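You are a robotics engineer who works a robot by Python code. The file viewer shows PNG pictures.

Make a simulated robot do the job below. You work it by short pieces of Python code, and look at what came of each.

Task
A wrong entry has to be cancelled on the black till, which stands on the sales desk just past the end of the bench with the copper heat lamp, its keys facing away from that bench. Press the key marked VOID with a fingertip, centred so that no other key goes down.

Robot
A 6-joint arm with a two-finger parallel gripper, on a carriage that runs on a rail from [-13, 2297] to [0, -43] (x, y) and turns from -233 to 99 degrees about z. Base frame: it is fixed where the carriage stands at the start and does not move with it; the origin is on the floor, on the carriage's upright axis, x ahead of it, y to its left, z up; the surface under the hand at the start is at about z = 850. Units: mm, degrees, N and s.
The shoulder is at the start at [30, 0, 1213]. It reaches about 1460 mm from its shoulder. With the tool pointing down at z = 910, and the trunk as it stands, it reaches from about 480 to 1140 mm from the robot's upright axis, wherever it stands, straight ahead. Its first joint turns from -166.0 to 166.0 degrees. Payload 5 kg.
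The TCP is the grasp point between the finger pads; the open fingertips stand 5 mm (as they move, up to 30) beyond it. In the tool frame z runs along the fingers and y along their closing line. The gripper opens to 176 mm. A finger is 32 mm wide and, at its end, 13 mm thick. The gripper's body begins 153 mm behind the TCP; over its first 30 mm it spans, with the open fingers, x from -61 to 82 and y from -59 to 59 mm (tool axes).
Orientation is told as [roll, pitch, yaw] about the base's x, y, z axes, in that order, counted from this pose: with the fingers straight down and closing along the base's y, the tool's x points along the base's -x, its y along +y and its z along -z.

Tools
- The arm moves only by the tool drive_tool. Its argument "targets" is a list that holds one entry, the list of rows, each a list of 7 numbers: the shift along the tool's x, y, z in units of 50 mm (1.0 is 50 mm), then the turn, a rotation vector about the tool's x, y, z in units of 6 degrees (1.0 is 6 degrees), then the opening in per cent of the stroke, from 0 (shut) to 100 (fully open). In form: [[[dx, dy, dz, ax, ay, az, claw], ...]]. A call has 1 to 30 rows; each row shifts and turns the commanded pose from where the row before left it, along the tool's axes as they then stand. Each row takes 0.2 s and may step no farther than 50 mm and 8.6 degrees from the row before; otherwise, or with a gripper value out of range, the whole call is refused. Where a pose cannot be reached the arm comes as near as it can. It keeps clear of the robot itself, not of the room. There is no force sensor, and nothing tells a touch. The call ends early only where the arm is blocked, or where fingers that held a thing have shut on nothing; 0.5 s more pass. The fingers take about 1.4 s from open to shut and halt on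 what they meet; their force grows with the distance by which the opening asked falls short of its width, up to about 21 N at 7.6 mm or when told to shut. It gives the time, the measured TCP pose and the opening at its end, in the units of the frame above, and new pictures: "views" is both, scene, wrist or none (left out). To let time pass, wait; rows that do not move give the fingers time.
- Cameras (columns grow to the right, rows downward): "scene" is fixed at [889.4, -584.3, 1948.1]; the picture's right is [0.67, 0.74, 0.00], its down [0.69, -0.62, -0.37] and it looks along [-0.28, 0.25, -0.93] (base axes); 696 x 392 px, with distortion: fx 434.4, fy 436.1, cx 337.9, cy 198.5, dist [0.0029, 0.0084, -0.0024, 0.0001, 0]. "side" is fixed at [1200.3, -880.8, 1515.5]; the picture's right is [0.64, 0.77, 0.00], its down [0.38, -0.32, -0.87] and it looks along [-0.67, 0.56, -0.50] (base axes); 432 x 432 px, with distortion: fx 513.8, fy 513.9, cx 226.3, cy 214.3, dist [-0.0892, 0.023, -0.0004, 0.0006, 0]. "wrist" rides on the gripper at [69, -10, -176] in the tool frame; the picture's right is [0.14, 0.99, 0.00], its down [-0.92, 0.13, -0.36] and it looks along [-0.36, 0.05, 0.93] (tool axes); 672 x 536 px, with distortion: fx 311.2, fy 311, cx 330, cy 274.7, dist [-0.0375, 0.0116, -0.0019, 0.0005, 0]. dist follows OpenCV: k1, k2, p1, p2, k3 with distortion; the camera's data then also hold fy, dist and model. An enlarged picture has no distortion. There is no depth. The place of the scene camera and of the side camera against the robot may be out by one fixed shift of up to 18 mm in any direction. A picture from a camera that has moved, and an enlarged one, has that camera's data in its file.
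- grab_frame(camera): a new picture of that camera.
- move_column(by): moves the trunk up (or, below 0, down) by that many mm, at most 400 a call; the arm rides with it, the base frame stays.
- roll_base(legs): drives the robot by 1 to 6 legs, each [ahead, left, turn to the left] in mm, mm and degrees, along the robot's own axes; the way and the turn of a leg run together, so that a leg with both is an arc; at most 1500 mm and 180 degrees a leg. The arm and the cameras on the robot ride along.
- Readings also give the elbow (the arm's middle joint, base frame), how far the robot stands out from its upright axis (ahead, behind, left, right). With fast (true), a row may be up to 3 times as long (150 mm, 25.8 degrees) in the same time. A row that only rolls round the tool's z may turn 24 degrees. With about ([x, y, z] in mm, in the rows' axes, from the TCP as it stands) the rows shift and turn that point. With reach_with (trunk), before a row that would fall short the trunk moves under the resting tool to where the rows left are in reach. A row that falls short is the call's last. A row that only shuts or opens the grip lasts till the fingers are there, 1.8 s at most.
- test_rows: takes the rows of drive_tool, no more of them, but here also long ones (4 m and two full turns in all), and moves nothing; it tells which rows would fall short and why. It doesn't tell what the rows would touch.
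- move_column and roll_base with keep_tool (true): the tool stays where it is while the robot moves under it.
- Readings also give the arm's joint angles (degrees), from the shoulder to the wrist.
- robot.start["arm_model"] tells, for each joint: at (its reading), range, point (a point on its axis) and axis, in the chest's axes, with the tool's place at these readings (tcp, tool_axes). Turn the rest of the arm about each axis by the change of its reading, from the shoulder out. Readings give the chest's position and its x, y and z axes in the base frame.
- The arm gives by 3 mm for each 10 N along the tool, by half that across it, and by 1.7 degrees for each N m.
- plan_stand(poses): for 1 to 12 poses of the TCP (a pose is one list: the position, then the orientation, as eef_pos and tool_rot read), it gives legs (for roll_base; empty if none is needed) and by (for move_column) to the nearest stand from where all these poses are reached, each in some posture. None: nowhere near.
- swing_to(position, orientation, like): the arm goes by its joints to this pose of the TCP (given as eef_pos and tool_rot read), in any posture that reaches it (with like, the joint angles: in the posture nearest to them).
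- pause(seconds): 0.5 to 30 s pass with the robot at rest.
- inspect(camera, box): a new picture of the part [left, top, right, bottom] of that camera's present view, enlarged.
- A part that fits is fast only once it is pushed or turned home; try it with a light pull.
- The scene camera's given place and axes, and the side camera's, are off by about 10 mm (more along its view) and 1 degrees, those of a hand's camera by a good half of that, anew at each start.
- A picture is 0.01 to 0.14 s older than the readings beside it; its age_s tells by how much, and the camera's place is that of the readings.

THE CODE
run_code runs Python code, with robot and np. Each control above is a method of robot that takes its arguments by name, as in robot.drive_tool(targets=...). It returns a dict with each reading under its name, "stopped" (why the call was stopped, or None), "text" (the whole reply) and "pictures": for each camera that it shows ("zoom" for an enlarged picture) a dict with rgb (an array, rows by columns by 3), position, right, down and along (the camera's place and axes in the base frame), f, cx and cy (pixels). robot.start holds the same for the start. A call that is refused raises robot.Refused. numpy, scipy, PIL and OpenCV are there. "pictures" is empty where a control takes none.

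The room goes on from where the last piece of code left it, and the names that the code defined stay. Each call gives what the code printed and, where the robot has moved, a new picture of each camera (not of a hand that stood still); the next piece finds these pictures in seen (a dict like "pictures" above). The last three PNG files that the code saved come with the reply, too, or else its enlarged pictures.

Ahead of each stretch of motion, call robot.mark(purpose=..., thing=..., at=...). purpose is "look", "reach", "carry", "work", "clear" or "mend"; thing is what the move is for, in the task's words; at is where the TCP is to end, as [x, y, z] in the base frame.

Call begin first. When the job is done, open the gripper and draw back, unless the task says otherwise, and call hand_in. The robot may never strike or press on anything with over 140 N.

Request:
begin()

```text
The code runs in /workdir/runs/start0.
time: 0.0
eef_pos: [604.8, -18.8, 1297.5]
tool_rot: [0.0, 0.0, 0.1]
width: 175.8
joint angles: [1.8, 9.8, 0.0, 112.7, 0.0, 57.5, -1.8]
elbow: [186.2, -5.5, 1846.6]
trunk travel left (down, up): [-180.0, 170.0]
robot x, y, heading: [-0.6, -0.8, 0.1]
stands out: [667.0, 247.0, 2528.0, 274.0]
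chest position: [1.1, -1.5, 1212.6]
chest axes: [[1.0, 0.0, 0.0], [0.0, 1.0, 0.0], [0.0, 0.0, 1.0]]
at 0 s; pictures: scene, wrist, side
```

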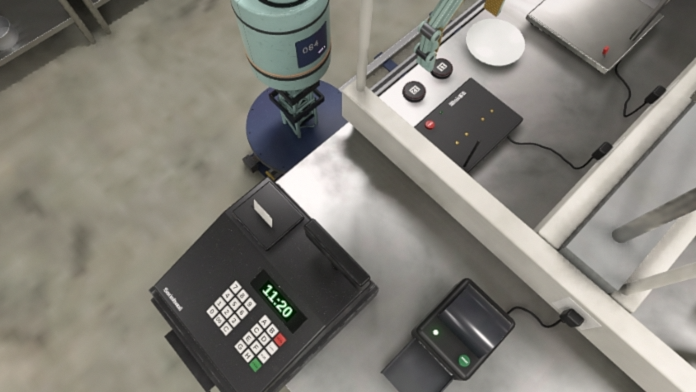

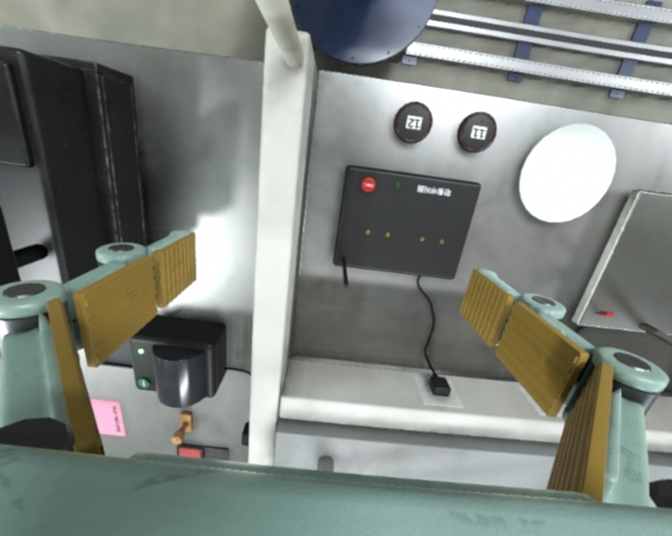

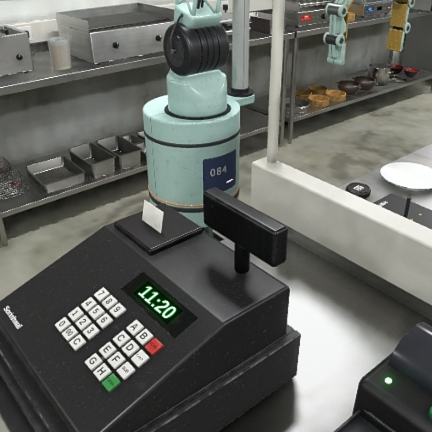

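```python
from PIL import Image
print(robot.start.keys())
print(robot.start['text'])
print(robot.start['arm_model'])
z1=robot.inspect(camera='scene',box=[195,265,315,385])
z2=robot.inspect(camera='side',box=[45,270,185,410])
z3=robot.inspect(camera='side',box=[110,305,182,377])
for i,z in enumerate([z1,z2,z3]):
    p=z['pictures']['zoom']; print({k:(v if k!='rgb' else v.shape) for k,v in p.items()})
    Image.fromarray(p['rgb']).save(f'z{i}.png')
```

```text
dict_keys(['stopped', 'text', 'time', 'eef_pos', 'tool_rot', 'width', 'joint angles', 'elbow', 'trunk travel left (down, up)', 'robot x, y, heading', 'stands out', 'chest position', 'chest axes', 'pictures', 'arm_model'])
time: 0.0
eef_pos: [604.8, -18.8, 1297.5]
tool_rot: [0.0, 0.0, 0.1]
width: 175.8
joint angles: [1.8, 9.8, 0.0, 112.7, 0.0, 57.5, -1.8]
elbow: [186.2, -5.5, 1846.6]
trunk travel left (down, up): [-180.0, 170.0]
robot x, y, heading: [-0.6, -0.8, 0.1]
stands out: [667.0, 247.0, 2528.0, 274.0]
chest position: [1.1, -1.5, 1212.6]
chest axes: [[1.0, 0.0, 0.0], [0.0, 1.0, 0.0], [0.0, 0.0, 1.0]]
{'at': [1.8, 9.82, 0.0, 112.68, 0.0, 57.49, -1.79], 'range': [[-164.0, 164.0], [-84.0, 118.0], [0.0, 0.0], [2.0, 147.0], [-164.0, 164.0], [-115.0, 115.0], [-172.0, 172.0]], 'point': [[30.0, 0.0, -178.0], [30.0, 0.0, 0.0], [63.2, -1.0, 192.0], [185.0, -4.9, 632.4], [336.1, -9.6, 589.5], [605.7, -18.1, 417.6], [605.7, -18.1, 347.6]], 'axis': [[0.0, 0.0, -1.0], [0.0314, 0.9995, 0.0], [0.0, 0.0, 0.0], [0.0314, 0.9995, 0.0], [0.8429, -0.0265, -0.5373], [0.0313, 0.9995, -0.0001], [0.0001, -0.0001, -1.0]], 'slides': [False, False, False, False, False, False, False], 'tcp': [605.8, -18.1, 84.6], 'tool_axes': [[-1.0, 0.0, -0.0001], [0.0, 1.0, -0.0001], [0.0001, -0.0001, -1.0]]}
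{'position': array([ 889.4, -584.3, 1948.1]), 'right': array([0.6722, 0.7403, 0.    ]), 'down': array([ 0.6868, -0.6236, -0.3734]), 'along': array([-0.2764,  0.251 , -0.9277]), 'f': 1411.0, 'cx': 617.3, 'cy': -215.4, 'age_s': 0.047, 'rgb': (390, 696, 3)}
{'position': array([1200.3, -880.8, 1515.5]), 'right': array([0.6407, 0.7678, 0.    ]), 'down': array([ 0.3827, -0.3194, -0.8669]), 'along': array([-0.6656,  0.5554, -0.4985]), 'f': 1533.3, 'cx': 554.9, 'cy': -166.6, 'age_s': 0.015, 'rgb': (432, 432, 3)}
{'position': array([1200.3, -880.8, 1515.5]), 'right': array([0.6407, 0.7678, 0.    ]), 'down': array([ 0.3827, -0.3194, -0.8669]), 'along': array([-0.6656,  0.5554, -0.4985]), 'f': 3000.4, 'cx': 690.1, 'cy': -531.7, 'age_s': 0.015, 'rgb': (432, 432, 3)}
at 0 s; pictures: z0.png, z1.png, z2.png
```

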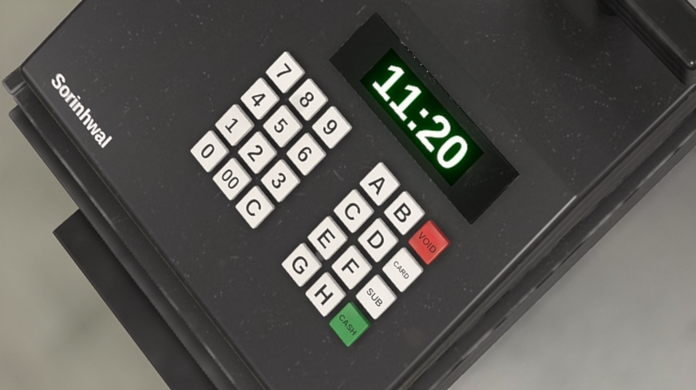

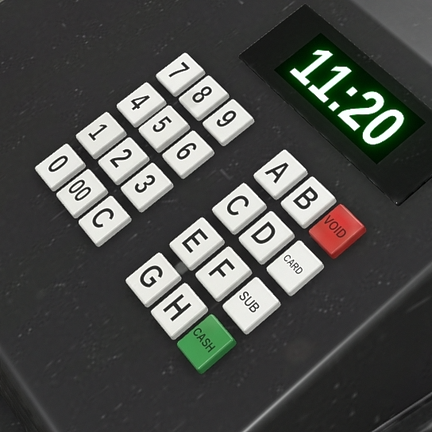

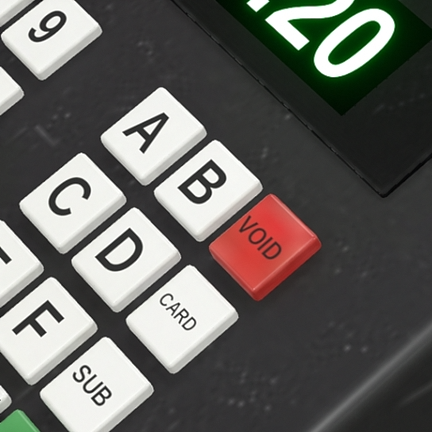

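```python
import cv2
np.set_printoptions(precision=2,suppress=True)
def ray(p,u,v):
    if 'dist' in p and p['dist'] is not None:
        K=np.array([[p['f'],0,p['cx']],[0,p.get('fy',p['f']),p['cy']],[0,0,1.]])
        x,y=cv2.undistortPoints(np.array([[[u,v]]],float),K,np.array(p['dist'],float))[0,0]
    else:
        x,y=(u-p['cx'])/p['f'],(v-p['cy'])/p['f']
    d=p['right']*x+p['down']*y+p['along']
    return np.array(p['position'],float),d/np.linalg.norm(d)
def tri(rays):
    A=np.zeros((3,3));b=np.zeros(3)
    for o,d in rays:
        M=np.eye(3)-np.outer(d,d);A+=M;b+=M@o
    X=np.linalg.solve(A,b)
    return X,[np.linalg.norm(np.cross(X-o,d)) for o,d in rays]
def proj(p,X):
    X=np.array(X,float)-p['position']
    c=np.array([X@p['right'],X@p['down'],X@p['along']])
    K=np.array([[p['f'],0,p['cx']],[0,p.get('fy',p['f']),p['cy']],[0,0,1.]])
    return cv2.projectPoints(c[None],np.zeros(3),np.zeros(3),K,np.array(p.get('dist',np.zeros(5)),float))[0][0,0]
A=z1['pictures']['zoom'];B=z2['pictures']['zoom']
ks={'7':((285,71),(179,70)),'8':((307,99),(204,95)),'9':((331,127),(229,119)),'4':((259,98),(139,101)),'5':((281,125),(163,125)),'6':((304,153),(188,152)),
'1':((233,124),(99,131)),'2':((255,152),(122,158)),'3':((279,180),(146,185)),'0':((208,150),(58,163)),'00':((230,178),(80,189)),'Cl':((253,207),(103,217)),
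'A':((379,184),(279,171)),'B':((403,213),(307,199)),'VOID':((428,242),(337,227)),'C':((353,211),(238,204)),'D':((376,240),(266,234)),'CARD':((401,270),(295,264)),
'E':((326,237),(196,239)),'F':((349,267),(223,269)),'SUB':((375,297),(251,302)),'G':((300,264),(152,275)),'H':((323,293),(178,307)),'CASH':((348,324),(206,340))}
P={}
for k,(a,b) in ks.items():
    X,e=tri([ray(A,*a),ray(B,*b)]);P[k]=X;print(k,X,np.round(e,1))
Q=np.array(list(P.values()));c=Q.mean(0);u,s,vt=np.linalg.svd(Q-c);print(c,s,vt)
S=robot.start['pictures']
print({k:(v if k!='rgb' else v.shape) for k,v in S['wrist'].items()})
for n in ['scene','side','wrist']:
    Image.fromarray(S[n]['rgb']).resize((S[n]['rgb'].shape[1]*2,S[n]['rgb'].shape[0]*2),Image.LANCZOS).save(n+'.png')
```

```text
7 [ 616.82 -633.52 1029.84] [4.2 4.2]
8 [ 640.83 -633.44 1029.08] [3.6 3.6]
9 [ 665.24 -633.05 1029.64] [3.8 3.8]
4 [ 617.53 -656.87 1022.87] [4. 4.]
5 [ 641.06 -656.42 1022.82] [3.7 3.7]
6 [ 664.88 -656.09 1021.8 ] [3.5 3.5]
1 [ 618.   -679.63 1016.59] [3.7 3.7]
2 [ 641.74 -679.57 1015.62] [3.4 3.4]
3 [ 665.9  -678.98 1015.32] [3.7 3.7]
0 [ 618.54 -702.23 1009.5 ] [3.6 3.6]
00 [ 642.53 -702.05 1009.89] [3.6 3.6]
Cl [ 666.96 -701.93 1010.14] [3.7 3.7]
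A [ 713.02 -633.05 1030.09] [4.6 4.6]
B [ 736.8  -632.87 1030.03] [4.6 4.6]
VOID [ 760.68 -632.27 1030.56] [4.7 4.7]
C [ 713.91 -655.68 1024.22] [4.5 4.5]
D [ 737.34 -655.55 1023.44] [4.1 4.1]
CARD [ 761.62 -655.26 1024.02] [4.3 4.3]
E [ 713.82 -678.24 1016.95] [4.1 4.1]
F [ 737.87 -678.33 1017.53] [3.8 3.8]
SUB [ 762.17 -677.86 1017.01] [4.4 4.4]
G [ 714.52 -701.03 1010.42] [4. 4.]
H [ 737.82 -700.86 1009.8 ] [4. 4.]
CASH [ 762.6  -700.58 1010.65] [4.2 4.2]
[ 689.68 -667.31 1019.91] [254.04 130.07   2.28] [[ 1.    0.01  0.01]
 [-0.01  0.96  0.28]
 [-0.   -0.28  0.96]]
{'position': array([ 536.2,  -27.9, 1473.4]), 'right': array([-0.14,  0.99, -0.  ]), 'down': array([0.92, 0.13, 0.36]), 'along': array([ 0.36,  0.05, -0.93]), 'f': 311.2, 'cx': 330.0, 'cy': 274.7, 'fy': 311.0, 'dist': array([-0.04,  0.01, -0.  ,  0.  ,  0.  ]), 'model': 'radial', 'age_s': 0.033, 'rgb': (536, 672, 3)}
at 0 s; pictures: scene.png, side.png, wrist.png
```

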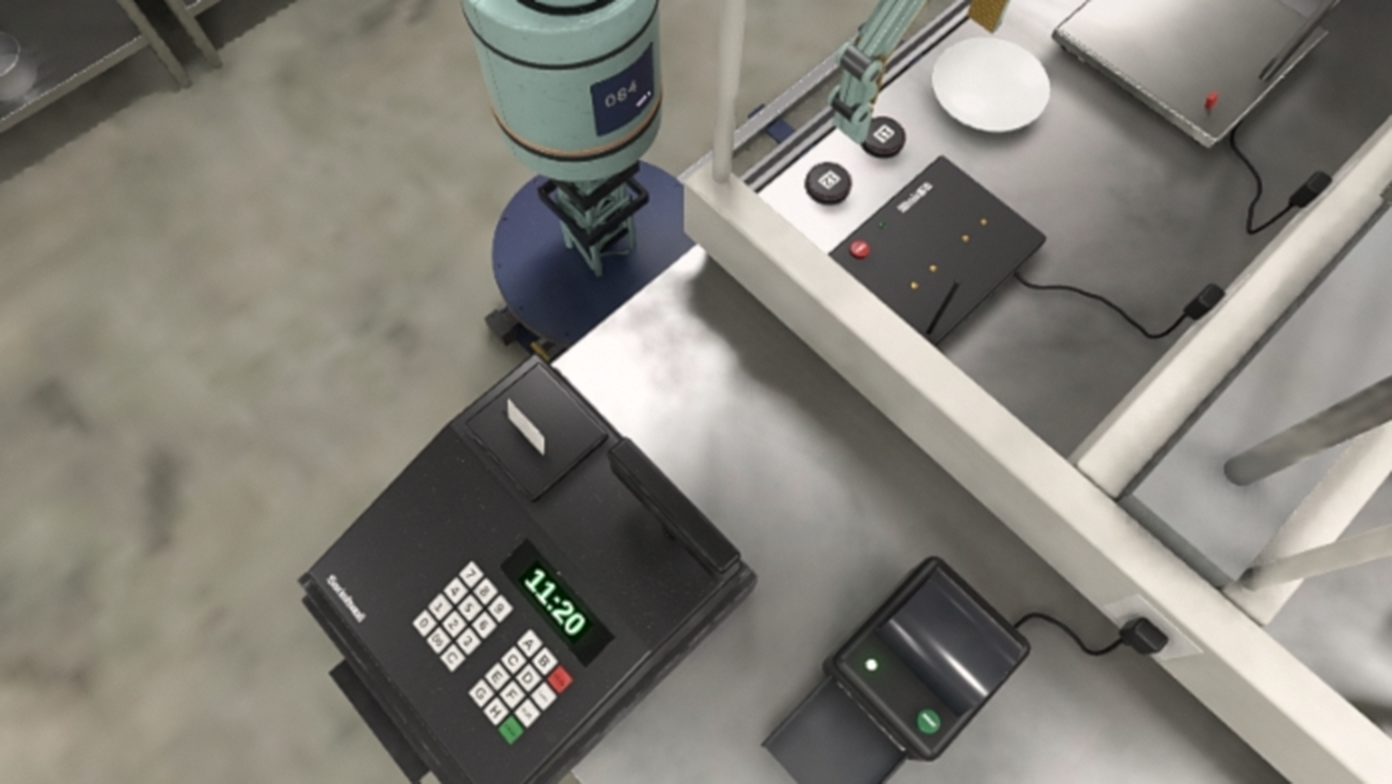

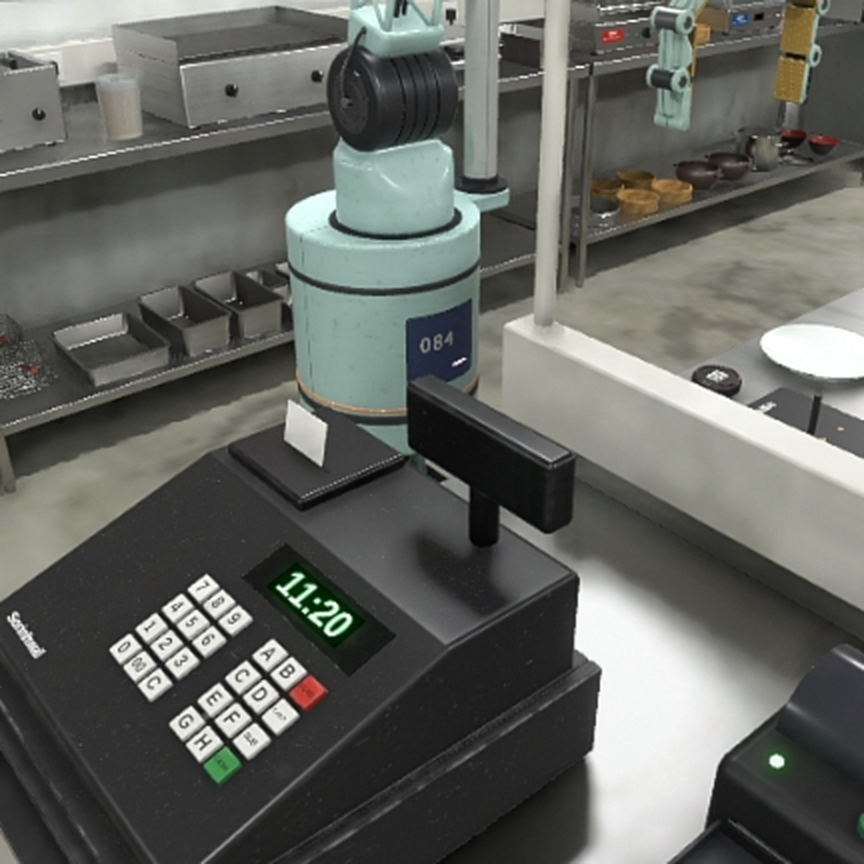

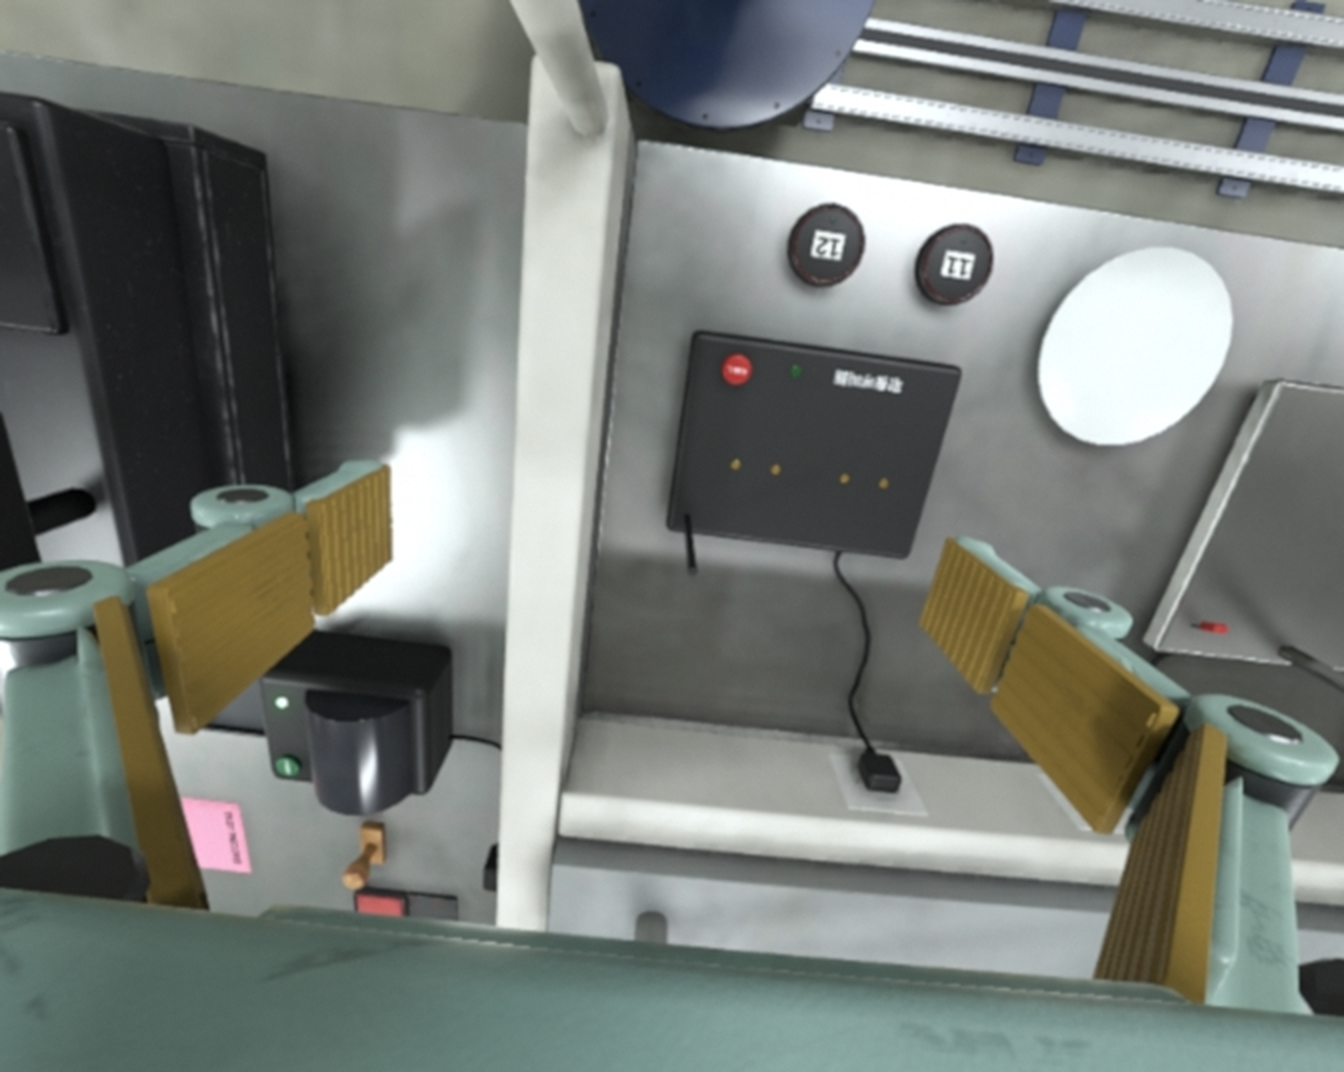

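```python
sc,sd,wr=S['scene'],S['side'],S['wrist']
def T(**k):
    return tri([ray(S[n],v[0]/2,v[1]/2) for n,v in k.items()])
print('post base',T(scene=(721,176),side=(545,320),wrist=(590,122)))
print('post base sw',T(side=(545,320),wrist=(590,122)))
print('post base ss',T(side=(545,320),scene=(721,176)))
print('pager12',T(scene=(828,180),side=(716,375),wrist=(827,244)))
print('pager12',T(scene=(828,180),side=(716,375)))
print('green led',T(scene=(871,664),side=(776,761),wrist=(282,702)))
print('green led',T(scene=(871,664),side=(776,761)))
print('paper top',T(scene=(508,398),side=(289,400)))
print('disp top L',T(scene=(618,442),side=(418,380)))
print('disp top R',T(scene=(733,562),side=(563,458)))
print('till back corner',T(scene=(453,425),side=(222,450)))
print('red switch',T(scene=(1211,100),wrist=(1215,628)))
# post direction
def atxy(p,u,v,xy):
    o,d=ray(p,u,v);t=((np.array(xy)-o[:2])@d[:2])/(d[:2]@d[:2]);return o+t*d
X,_=T(scene=(721,176),side=(545,320),wrist=(590,122))
print(atxy(sd,279,0,X[:2]),atxy(sc,367,0,X[:2]),atxy(wr,272,0,X[:2]))
a=robot.inspect(camera='side',box=[310,0,432,80])['pictures']['zoom'];Image.fromarray(a['rgb']).save('a.png')
b=robot.inspect(camera='scene',box=[390,0,520,80])['pictures']['zoom'];Image.fromarray(b['rgb']).save('b.png')
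c_=robot.inspect(camera='wrist',box=[80,200,240,340])['pictures']['zoom'];Image.fromarray(c_['rgb']).save('c.png')
```

```text
post base (array([ 430.59,  -90.27, 1027.71]), [np.float64(0.256923562301251), np.float64(6.618023392325669), np.float64(6.474866174611243)])
post base sw (array([ 430.46,  -90.2 , 1027.79]), [np.float64(6.545238974579131), np.float64(6.545238974579299)])
post base ss (array([ 430.44,  -94.63, 1031.24]), [np.float64(3.173868590369379), np.float64(3.173868590369441)])
pager12 (array([488.54, 103.44, 914.63]), [np.float64(23.803228444754843), np.float64(39.349841663673246), np.float64(20.39029410032411)])
pager12 (array([514.43,  81.29, 937.9 ]), [np.float64(29.49213813791734), np.float64(29.492138137917355)])
green led (array([ 964.05, -367.31,  941.45]), [np.float64(7.922750503029994), np.float64(9.38940616843835), np.float64(2.9599534988522995)])
green led (array([ 964.8 , -372.82,  950.25]), [np.float64(7.984336710198364), np.float64(7.984336710198226)])
paper top (array([ 515.53, -488.54, 1096.71]), [np.float64(3.27571764778987), np.float64(3.2757176477897616)])
disp top L (array([ 646.25, -446.17, 1153.63]), [np.float64(5.372848719131727), np.float64(5.372848719131553)])
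disp top R (array([ 803.86, -445.29, 1157.4 ]), [np.float64(6.773470505471998), np.float64(6.773470505472147)])
till back corner (array([ 483.42, -545.2 , 1053.76]), [np.float64(0.05895249857521177), np.float64(0.05895249857536267)])
red switch (array([764.38, 598.03, 906.79]), [np.float64(4.2721542202296625), np.float64(4.272154220229576)])
[ 425.03  -95.76 1381.73] [ 429.99  -90.83 1306.17] [ 429.97  -89.2  1172.99]
at 0 s; pictures: a.png, b.png, c.png
```

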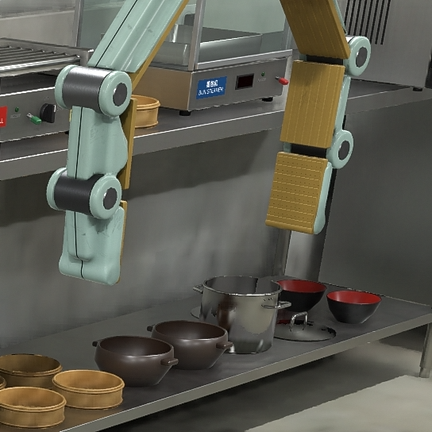

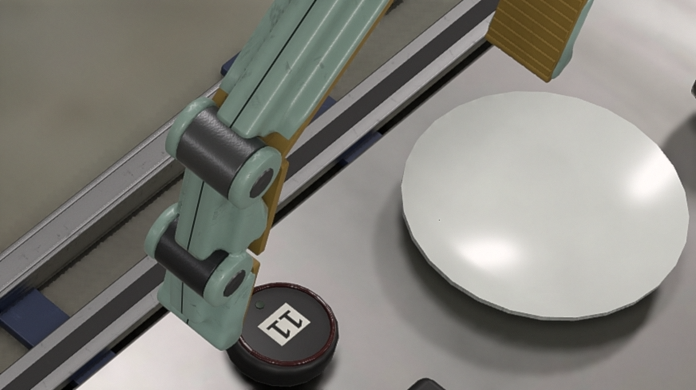

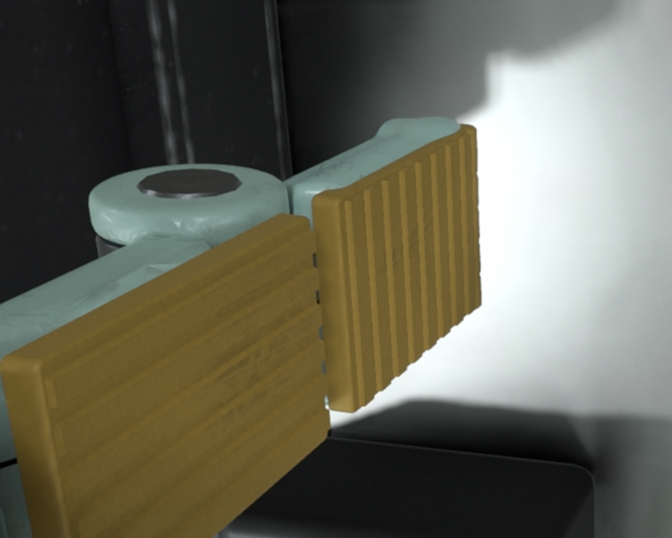

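```python
from scipy.spatial.transform import Rotation as Rot, Slerp
from scipy.interpolate import CubicSpline
# +y finger pad's lower corners (expected x 589/621, y 69, z 1292.5)
print(tri([ray(a,265,224),ray(b,487,40)]),tri([ray(a,312,234),ray(b,549,82)]))
R0=np.diag([-1.,1,-1])
def Rm(rpy): return Rot.from_euler('xyz',rpy,degrees=True).as_matrix()@R0
def rows_from(p0,Ra,poses,claw):
    rows=[];p=np.array(p0,float);R=Ra
    for q,Rq in poses:
        d=R.T@(np.array(q)-p);w=Rot.from_matrix(R.T@Rq).as_rotvec(degrees=True)
        rows.append([float(x) for x in (*d/50,*w/6,claw)]);p=np.array(q,float);R=Rq
    return rows
n=vt[2]*np.sign(vt[2][2]);print(n, np.degrees(np.arctan2(-n[1],n[2])))
rowdir=sum(P[x]-P[y] for x,y in [('VOID','7'),('CARD','4'),('SUB','1'),('CASH','0')]);print(np.degrees(np.arctan2(rowdir[1],rowdir[0])),np.linalg.norm(rowdir)/24)
Rp=Rm([16.2,0,0.5])
hover=P['VOID']+np.array([5,3,0])-Rp[:,2]*95
print(hover)
p0=np.array(robot.start['eef_pos']);Rs=Rm(robot.start['tool_rot'])
W=np.array([p0,[505,30,1298],[400,48,1300],[310,15,1302],[276,-70,1303],[290,-175,1302],[385,-325,1292],[570,-520,1250],hover])
s=np.r_[0,np.cumsum(np.linalg.norm(np.diff(W,axis=0),axis=1))]
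cs=CubicSpline(s,W,bc_type='natural');ss=np.linspace(0,s[-1],2000);pp=cs(ss);L=np.r_[0,np.cumsum(np.linalg.norm(np.diff(pp,axis=0),axis=1))]
print(L[-1])
steps=np.array([8,16,24,30,36,42]+[49.5]*21+[42,30,15]);print(steps.sum(),len(steps))
```

```text
(array([ 585.08,   72.02, 1290.82]), [np.float64(5.24845552148742), np.float64(5.248455521487398)]) (array([ 615.68,   74.99, 1289.6 ]), [np.float64(5.033962756549661), np.float64(5.033962756549593)])
[-0.   -0.28  0.96] 16.17851430467351
0.6245530342436574 24.009033440256264
[ 765.91 -655.78 1121.78]
1240.170286856197
1282.5 30
at 0 s; pictures: none, as the robot has not moved
```

```python
steps=np.array([6,12,18,24,30,36,42]+[49.5]*20+[42,30,15]);steps=steps*L[-1]/steps.sum();print(steps.max())
l=np.cumsum(steps);pts=np.array([np.interp(l,L,pp[:,i]) for i in range(3)]).T
def sm(t): t=np.clip(t,0,1);return t*t*(3-2*t)
poses=[(q,Rm([16.2*sm((li-600)/(L[-1]-600)),0,0.1+0.4*li/L[-1]])) for q,li in zip(pts,l)]
for i,(q,R) in enumerate(poses): print(i,q,round(np.hypot(*q[:2])),round(np.hypot(q[0]-430,q[1]+92)))
rows=rows_from(p0,Rs,poses,0)
print(robot.test_rows(targets=[rows])['text'])
```

```text
49.30797526054759
0 [ 599.57  -15.91 1297.51] 600 186
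1 [ 589.09  -10.16 1297.52] 589 179
2 [ 573.31   -1.64 1297.55] 573 169
3 [ 552.07    9.32 1297.62] 552 159
4 [ 524.99   21.96 1297.79] 525 148
5 [ 491.49   34.71 1298.19] 493 141
6 [ 450.94   44.84 1298.91] 453 138
7 [ 401.85   48.09 1299.96] 405 143
8 [ 353.38   39.91 1301.01] 356 153
9 [ 310.85   15.83 1301.98] 311 161
10 [ 285.33  -25.83 1302.67] 286 159
11 [ 275.66  -74.04 1303.02] 285 155
12 [ 277.2  -123.23 1302.94] 303 156
13 [ 288.64 -171.11 1302.11] 336 162
14 [ 308.34 -216.21 1300.27] 377 174
15 [ 333.94 -258.24 1297.6 ] 422 192
16 [ 363.14 -297.83 1294.42] 470 216
17 [ 394.11 -336.05 1290.99] 518 247
18 [ 425.85 -373.59 1287.21] 566 282
19 [ 458.38 -410.33 1282.4 ] 615 320
20 [ 491.77 -445.98 1275.79] 664 359
21 [ 526.06 -480.17 1266.53] 712 400
22 [ 561.15 -512.36 1253.81] 760 440
23 [ 596.78 -541.96 1236.95] 806 480
24 [ 632.55 -568.96 1216.42] 851 518
25 [ 668.25 -593.8  1193.2 ] 894 555
26 [ 703.78 -617.04 1168.13] 936 592
27 [ 733.81 -635.94 1145.97] 971 623
28 [ 755.22 -649.19 1129.87] 996 645
29 [ 765.91 -655.78 1121.78] 1008 656
would fall short: row 6, 7, 8, 9, 10, 11, 12, 27, 28, 29, 30 (row 6: the arm would meet the robot's body; short by 21.0 mm and 0.0 degrees; another posture of the arm reaches the last pose; with reach_with the robot looks for a place from which the rows are in reach)
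at 0 s; pictures: scene, wrist, side
```

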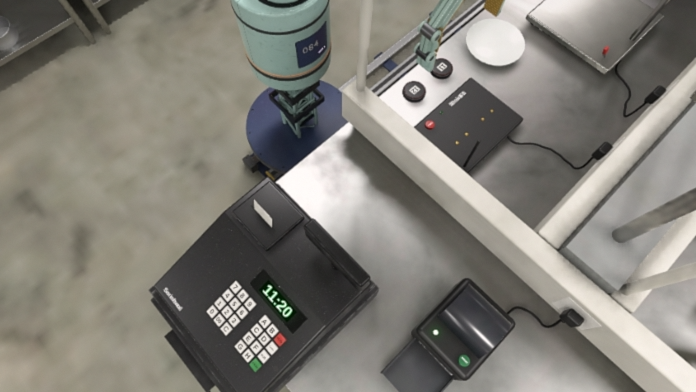

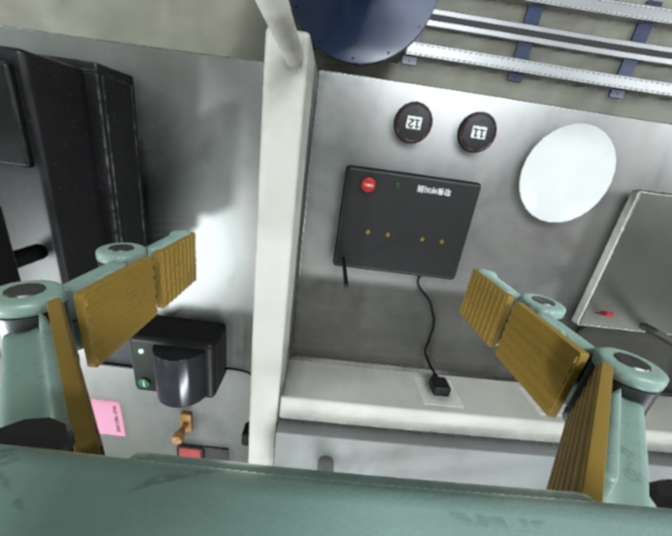

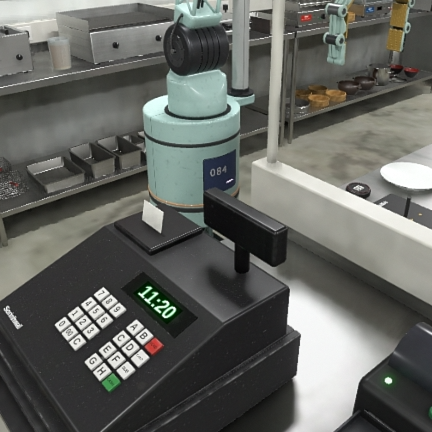

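```python
def tst(poses,p=None,R=None):
    r=rows_from(p0 if p is None else p,Rs if R is None else R,poses,0)
    return robot.test_rows(targets=[r])['text']
for q in [[500,-19,1297],[450,-19,1297],[400,-19,1297],[300,-19,1297],[500,40,1297],[600,100,1297],[450,0,1150],[350,0,1150],[290,0,1150],[450,0,1450],[300,0,1450],[300,0,1650]]:
    print(q,tst([(q,Rs)]))
print(tst([(hover,Rp)]))
print(robot.plan_stand(poses=[[*map(float,hover),16.2,0,0.5],[*map(float,hover+Rp[:,2]*72),16.2,0,0.5]])['text'])
m=robot.inspect(camera='side',box=[130,0,300,170])['pictures']['zoom'];Image.fromarray(m['rgb']).save('a.png')
```

```text
[500, -19, 1297] would fall short: row 1 (row 1: the arm would meet the robot's body; short by 7.0 mm and 0.0 degrees; the last pose is in reach with the trunk moved by 50.0 mm; with reach_with the robot looks for a place from which the rows are in reach)
[450, -19, 1297] would fall short: row 1 (row 1: the arm would meet the robot's body; short by 57.0 mm and 0.0 degrees; the last pose is in reach with the trunk moved by 100.0 mm; with reach_with the robot looks for a place from which the rows are in reach)
[400, -19, 1297] would fall short: row 1 (row 1: the arm would meet the robot's body; short by 108.0 mm and 0.0 degrees; the last pose is in reach with the trunk moved by -100.0 mm; with reach_with the robot looks for a place from which the rows are in reach)
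[300, -19, 1297] would fall short: row 1 (row 1: the arm would meet the robot's body; short by 209.0 mm and 0.0 degrees; another posture of the arm reaches the last pose; with reach_with the robot looks for a place from which the rows are in reach)
[500, 40, 1297] would fall short: row 1 (row 1: the arm would meet the robot's body; short by 16.0 mm and 0.0 degrees; the last pose is in reach with the trunk moved by 50.0 mm; with reach_with the robot looks for a place from which the rows are in reach)
[600, 100, 1297] every row is in reach
[450, 0, 1150] every row is in reach
[350, 0, 1150] would fall short: row 1 (row 1: the arm would meet the robot's body; short by 97.0 mm and 0.0 degrees; the last pose is in reach with the trunk moved by -150.0 mm; with reach_with the robot looks for a place from which the rows are in reach)
[290, 0, 1150] would fall short: row 1 (row 1: the arm would meet the robot's body; short by 191.0 mm and 0.0 degrees; the last pose is in reach with the trunk moved by -100.0 mm; with reach_with the robot looks for a place from which the rows are in reach)
[450, 0, 1450] would fall short: row 1 (row 1: the arm would meet the robot's body; short by 126.0 mm and 0.0 degrees; no clear posture reaches the last pose from here; it does with the tool turned by [11.0, -11.0, 0.0] degrees about the base axes; with reach_with the robot looks for a place from which the rows are in reach)
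[300, 0, 1450] would fall short: row 1 (row 1: the arm would meet the robot's body; short by 255.0 mm and 0.0 degrees; another posture of the arm reaches the last pose; with reach_with the robot looks for a place from which the rows are in reach)
[300, 0, 1650] would fall short: row 1 (row 1: the arm would meet the robot's body; short by 369.0 mm and 0.0 degrees; another posture of the arm reaches the last pose; with reach_with the robot looks for a place from which the rows are in reach)
every row is in reach
legs: [[0.2, -39.3, 0.0]]
by: 100.0
at 0 s; pictures: scene, wrist, side, a.png
```

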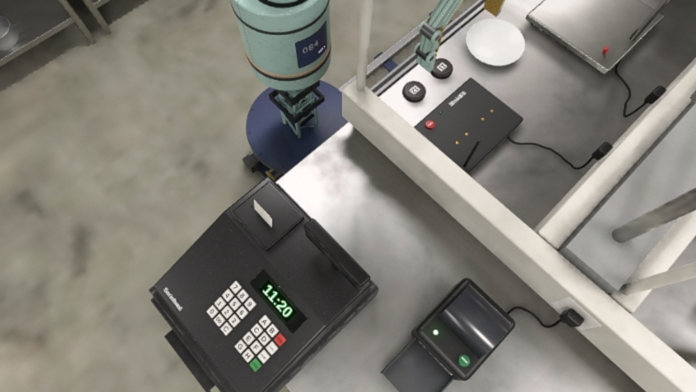

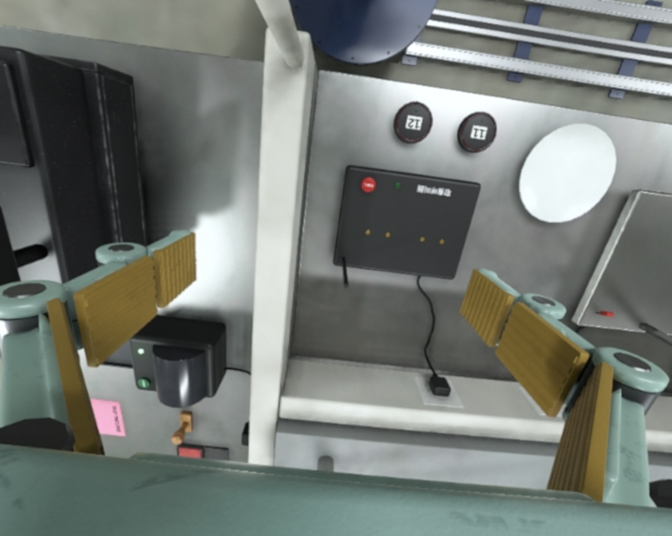

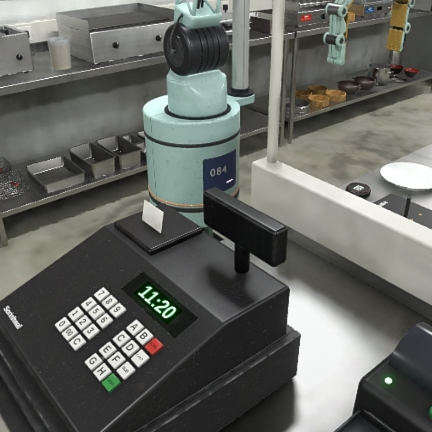

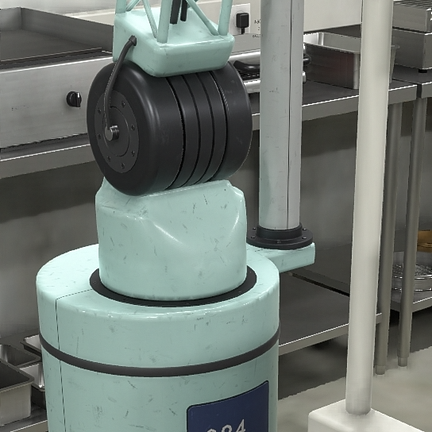

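```python
print(tst([(hover,Rp),(hover+Rp[:,2]*75,Rp)]))
def rotposes(ps,ang,base=(0,0)):
    Z=Rot.from_euler('z',ang,degrees=True).as_matrix();b=np.array([*base,0.])
    return [(Z@(q-b),Z@R) for q,R in ps]
for ang in [20,30,40,50,60,75,90]:
    pre=rotposes([(p0,Rs)],ang/3)+rotposes([(p0,Rs)],ang*2/3)+rotposes([(p0,Rs)],ang)
    print(ang,tst(pre+rotposes(poses[3:],ang)))
```

```text
every row is in reach
20 would fall short: row 5, 6, 7, 8, 9, 10, 11, 12, 13, 14, 15, 16, 17, 18, 19 (row 5: the arm would meet the robot's body; short by 22.0 mm and 0.0 degrees; another posture of the arm reaches the last pose; with reach_with the robot looks for a place from which the rows are in reach)
30 would fall short: row 4, 5, 6, 7, 8, 9, 10, 11, 12, 13, 14, 15, 16, 17, 18 (row 4: the arm would meet the robot's body; short by 24.0 mm and 0.0 degrees; another posture of the arm reaches the last pose; with reach_with the robot looks for a place from which the rows are in reach)
40 would fall short: row 3, 4, 5, 6, 7, 8, 9, 10, 11, 12, 13, 14, 15, 16, 17 (row 3: the arm would meet the robot's body; short by 41.0 mm and 4.0 degrees; another posture of the arm reaches the last pose; with reach_with the robot looks for a place from which the rows are in reach)
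50 would fall short: row 3, 4, 5, 6, 7, 8, 9, 10, 11, 12, 13, 14, 15, 16, 17 (row 3: the arm would meet the robot's body; short by 147.0 mm and 14.0 degrees; another posture of the arm reaches the last pose; with reach_with the robot looks for a place from which the rows are in reach)
60 would fall short: row 2, 3, 4, 5, 6, 7, 8, 9, 10, 11, 12, 13, 14, 15, 16, 17, 18 (row 2: the arm would meet the robot's body; short by 46.0 mm and 4.0 degrees; another posture of the arm reaches the last pose; with reach_with the robot looks for a place from which the rows are in reach)
75 would fall short: row 2, 3, 4, 5, 6, 7, 8, 9, 10, 11, 12, 13, 14, 15, 16, 17, 18, 19 (row 2: the arm would meet the robot's body; short by 161.0 mm and 15.0 degrees; another posture of the arm reaches the last pose; with reach_with the robot looks for a place from which the rows are in reach)
90 would fall short: row 2, 3, 4, 5, 6, 7, 8, 9, 10, 11, 12, 13, 14, 15, 16, 17, 18, 19, 20, 21, 22 (row 2: the arm would meet the robot's body; short by 260.0 mm and 24.0 degrees; another posture of the arm reaches the last pose; with reach_with the robot looks for a place from which the rows are in reach)
at 0 s; pictures: scene, wrist, side
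```

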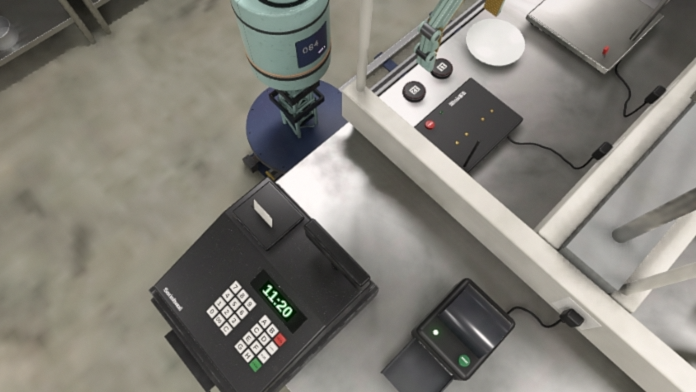

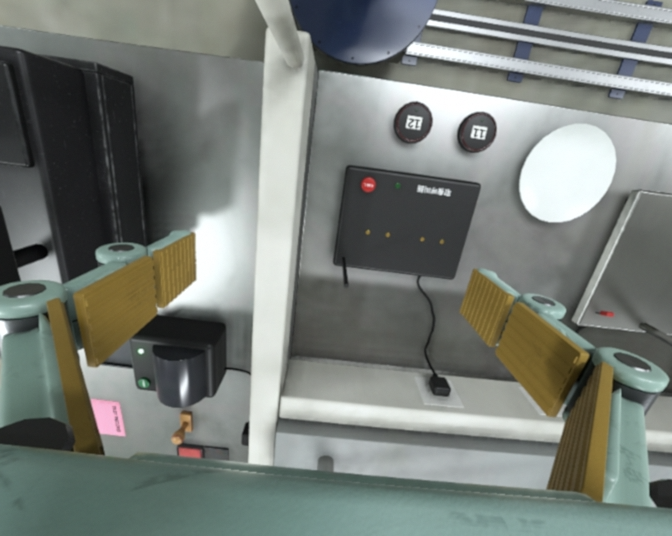

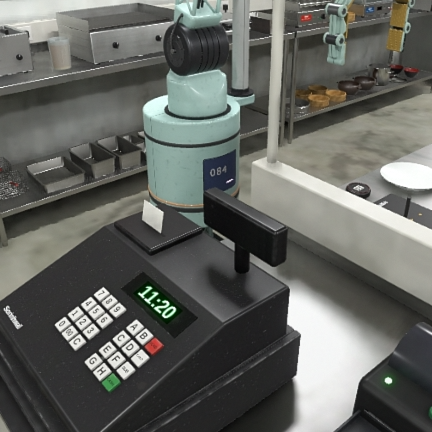

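```python
for ang in [-10,-20,-30,-45]:
    pre=rotposes([(p0,Rs)],ang/3)+rotposes([(p0,Rs)],ang*2/3)+rotposes([(p0,Rs)],ang)
    print(ang,tst(pre+rotposes(poses[3:20],ang)))
# mast position along its ray
for z in [1000,1020,1034,1050]:
    o,d=ray(m,281,238);print(z,o+d*(z-o[2])/d[2])
# lamp base and stem
for uv in [(1150,650),(1272,382),(1285,655)]:
    o,d=ray(wr,uv[0]/2,uv[1]/2);print(o+d*(890-o[2])/d[2])
for uv in [(1055,32),(1207,140),(1325,32),(1265,75)]:
    o,d=ray(sc,uv[0]/2,uv[1]/2);print(o+d*(890-o[2])/d[2])
for uv in [(535,60),(618,66),(505,900),(552,900)]:
    o,d=ray(wr,uv[0]/2,uv[1]/2);print(o+d*(1028-o[2])/d[2])
m2=robot.inspect(camera='scene',box=[480,0,696,120])['pictures']['zoom'];Image.fromarray(m2['rgb']).save('a.png')
m3=robot.inspect(camera='scene',box=[480,120,696,360])['pictures']['zoom'];Image.fromarray(m3['rgb']).save('b.png')
```

```text
-10 would fall short: row 6, 7, 8, 9, 10, 11, 12, 13, 14, 15, 16, 17, 18, 19 (row 6: the arm would meet the robot's body; short by 9.0 mm and 0.0 degrees; another posture of the arm reaches the last pose; with reach_with the robot looks for a place from which the rows are in reach)
-20 would fall short: row 7, 8, 9, 10, 11, 12, 13, 14, 15, 16, 17, 18, 19, 20 (row 7: the arm would meet the robot's body; short by 40.0 mm and 0.0 degrees; another posture of the arm reaches the last pose; with reach_with the robot looks for a place from which the rows are in reach)
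-30 would fall short: row 7, 8, 9, 10, 11, 12, 13, 14, 15, 16, 17, 18, 19, 20 (row 7: the arm would meet the robot's body; short by 35.0 mm and 0.0 degrees; another posture of the arm reaches the last pose; with reach_with the robot looks for a place from which the rows are in reach)
-45 would fall short: row 7, 8, 9, 10, 11, 12, 13, 14, 15, 16, 17, 18, 19, 20 (row 7: the arm would meet the robot's body; short by 23.0 mm and 0.0 degrees; another posture of the arm reaches the last pose; with reach_with the robot looks for a place from which the rows are in reach)
1000 [-103.24  271.92 1000.  ]
1020 [ -52.67  227.19 1020.  ]
1034 [ -17.27  195.89 1034.  ]
1050 [  23.19  160.11 1050.  ]
[804.91 550.14 890.  ]
[517.83 543.23 890.  ]
[791.15 705.   890.  ]
[519.71 555.49 890.  ]
[801.49 558.05 890.  ]
[804.28 861.94 890.  ]
[789.82 723.03 890.  ]
[ 408.51 -121.85 1028.  ]
[ 404.91  -72.42 1028.  ]
[1104.64 -106.84 1028.  ]
[1097.43  -59.99 1028.  ]
at 0 s; pictures: scene, wrist, side, a.png, b.png
```

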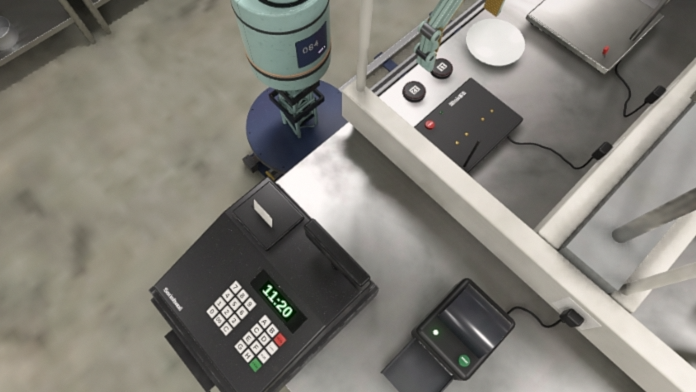

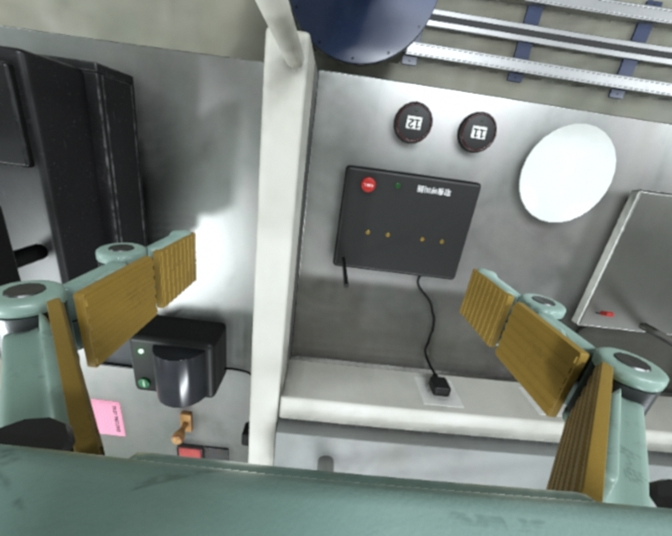

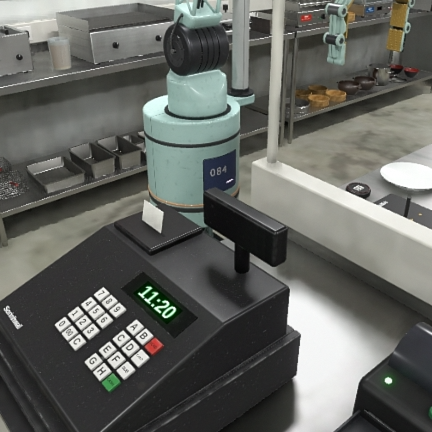

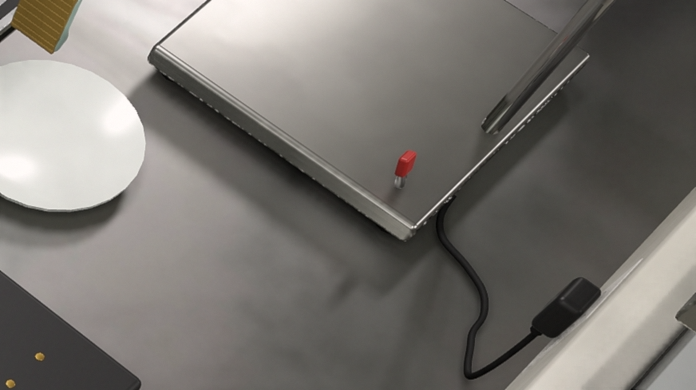

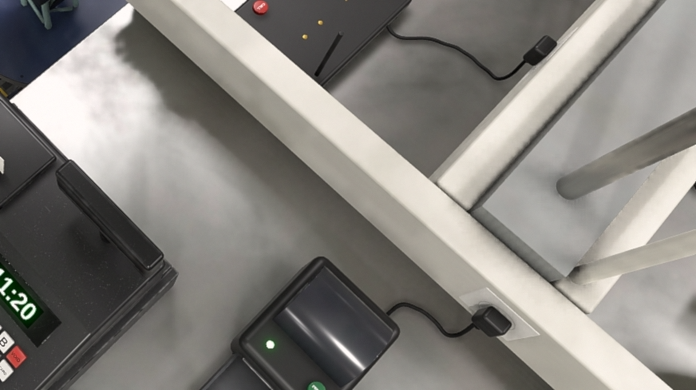

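```python
def spline_path(W,vmax=45,ease=3):
    W=np.array(W,float);s=np.r_[0,np.cumsum(np.linalg.norm(np.diff(W,axis=0),axis=1))]
    cs=CubicSpline(s,W,bc_type='natural');pp=cs(np.linspace(0,s[-1],2000));L=np.r_[0,np.cumsum(np.linalg.norm(np.diff(pp,axis=0),axis=1))]
    e0,e1=(ease,ease) if np.isscalar(ease) else ease
    for N in range(2,31):
        i=np.arange(N);w=np.minimum(1,np.minimum((i+1)/(e0+1),(N-i)/(e1+1)))
        st=w*L[-1]/w.sum()
        if st.max()<=vmax:break
    l=np.cumsum(st)
    return np.array([np.interp(l,L,pp[:,i]) for i in range(3)]).T,l/L[-1]
WB=[p0,[505,30,1297],[405,50,1297],[315,20,1297],[268,-60,1297]]
pb,tb=spline_path(WB,45,(6,2));posesB=[(q,Rs) for q in pb]
for q in pb: print(q,round(np.hypot(q[0]+2,q[1]-425)),round(np.hypot(q[0]-430,q[1]+92)))
print(tst(rotposes([(p0,Rs)]+posesB,0,(-2,425))))
pd_,td=spline_path([[270,-520,1297],[540,-635,1270],[710,-668,1190],hover],47,(2,3))
posesD=[(q,Rm([16.2*sm(t),0,0.1+0.4*t])) for q,t in zip(pd_,td)]
print(len(posesD),tst([(np.array([520,-330,1297.]),Rs)]+rotposes([(np.array([270,-520,1297.]),Rs)]+posesD+[(hover+Rp[:,2]*75,Rp)],0,(0,-36))))
```

```text
[ 599.16  -15.74 1297.46] 745 186
[ 587.87   -9.64 1297.39] 733 178
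[ 570.87   -0.61 1297.28] 714 168
[ 547.99   11.   1297.16] 688 157
[ 518.83   24.38 1297.04] 657 146
[ 482.79   37.85 1296.97] 620 140
[ 439.09   48.   1296.98] 580 140
[ 394.29   49.43 1297.  ] 546 146
[ 350.47   40.19 1297.01] 522 154
[ 312.13   17.41 1297.  ] 515 161
[ 286.05  -18.9  1297.  ] 529 161
[ 273.64  -46.13 1297.  ] 546 163
[ 268.  -60. 1297.] 555 165
every row is in reach
15 every row is in reach
at 0 s; pictures: scene, wrist, side
```

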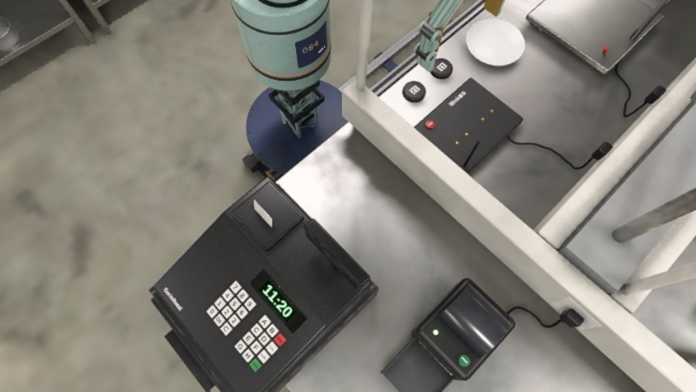

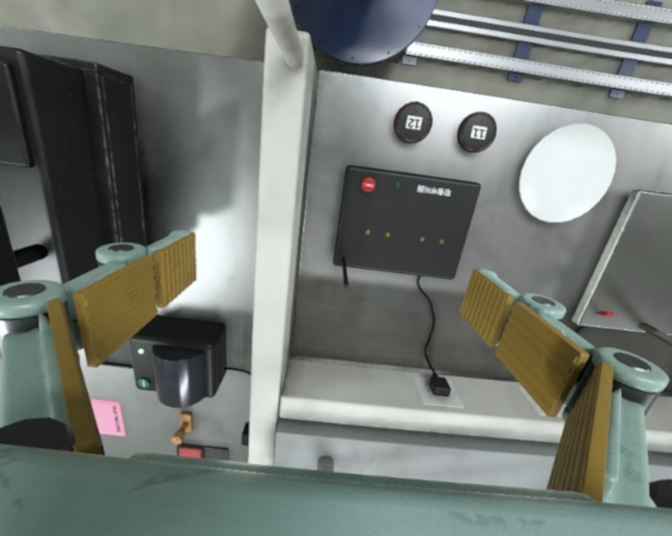

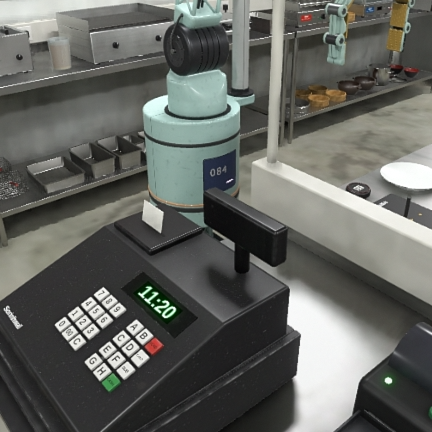

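```python
robot.mark(purpose='reach',thing='VOID key on the black till (round the post)',at=[268,-60,1297])
r=robot.roll_base(legs=[[-2,426,0]],keep_tool=True);print(r['text'])
p=np.array(r['eef_pos']);R=Rm(r['tool_rot'])
pb,tb=spline_path([p]+WB[1:],45,(7,2));posesB=[(q,Rs) for q in pb]
print(tst(posesB,p,R))
```

```text
time: 9.1
eef_pos: [605.6, -7.9, 1297.4]
tool_rot: [0.0, 0.0, 0.0]
width: 175.8
joint angles: [37.5, 22.2, 0.0, 94.0, 0.0, 63.8, -37.5]
elbow: [253.7, 263.8, 1796.3]
trunk travel left (down, up): [-180.0, 170.0]
robot x, y, heading: [-1.5, 438.6, -0.2]
stands out: [676.0, 247.0, 2091.0, 710.0]
chest position: [-2.3, 435.9, 1213.1]
chest axes: [[1.0, -0.0015, 0.0], [0.0015, 1.0, 0.0001], [0.0, -0.0001, 1.0]]
every row is in reach
at 9 s; pictures: scene, wrist, side
```

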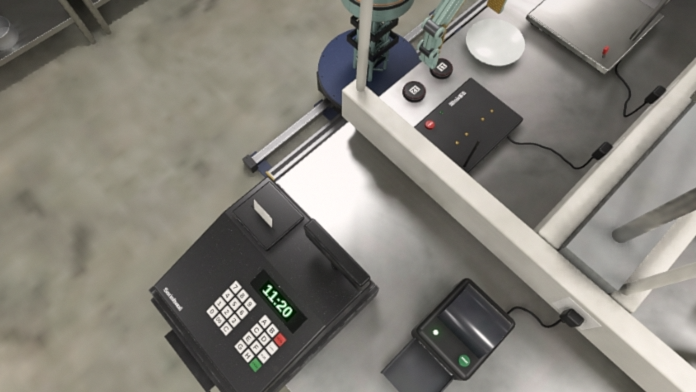

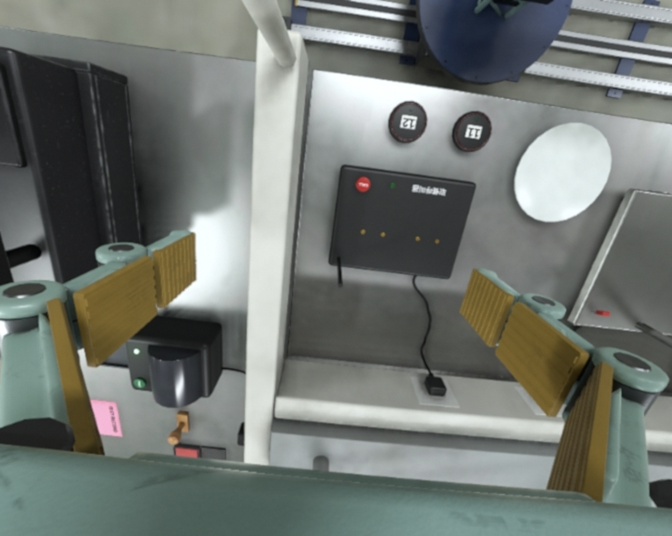

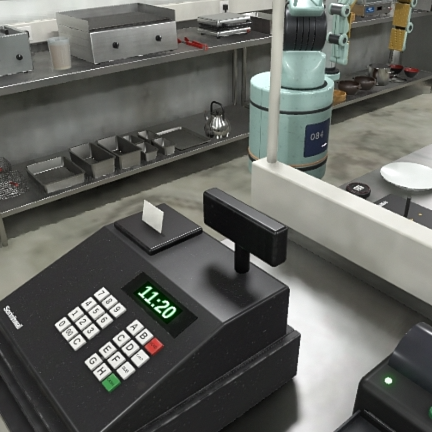

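```python
r=robot.drive_tool(targets=[rows_from(p,R,posesB,0)]);print(r['text'])
```

```text
time: 12.5
eef_pos: [266.1, -58.1, 1296.7]
tool_rot: [0.1, 0.1, 0.1]
width: 0.1
joint angles: [64.2, 7.7, 0.0, 115.5, -0.1, 56.8, -64.3]
elbow: [86.7, 317.8, 1851.3]
joints allow a turn about the tool's z of: [230.0, -100.0]
trunk travel left (down, up): [-180.0, 170.0]
robot x, y, heading: [-1.5, 438.7, -0.2]
stands out: [334.0, 247.0, 2091.0, 711.0]
chest position: [-2.2, 436.1, 1213.1]
chest axes: [[1.0, -0.0014, -0.0001], [0.0014, 1.0, 0.0001], [0.0001, -0.0001, 1.0]]
at 13 s; pictures: scene, wrist, side
```

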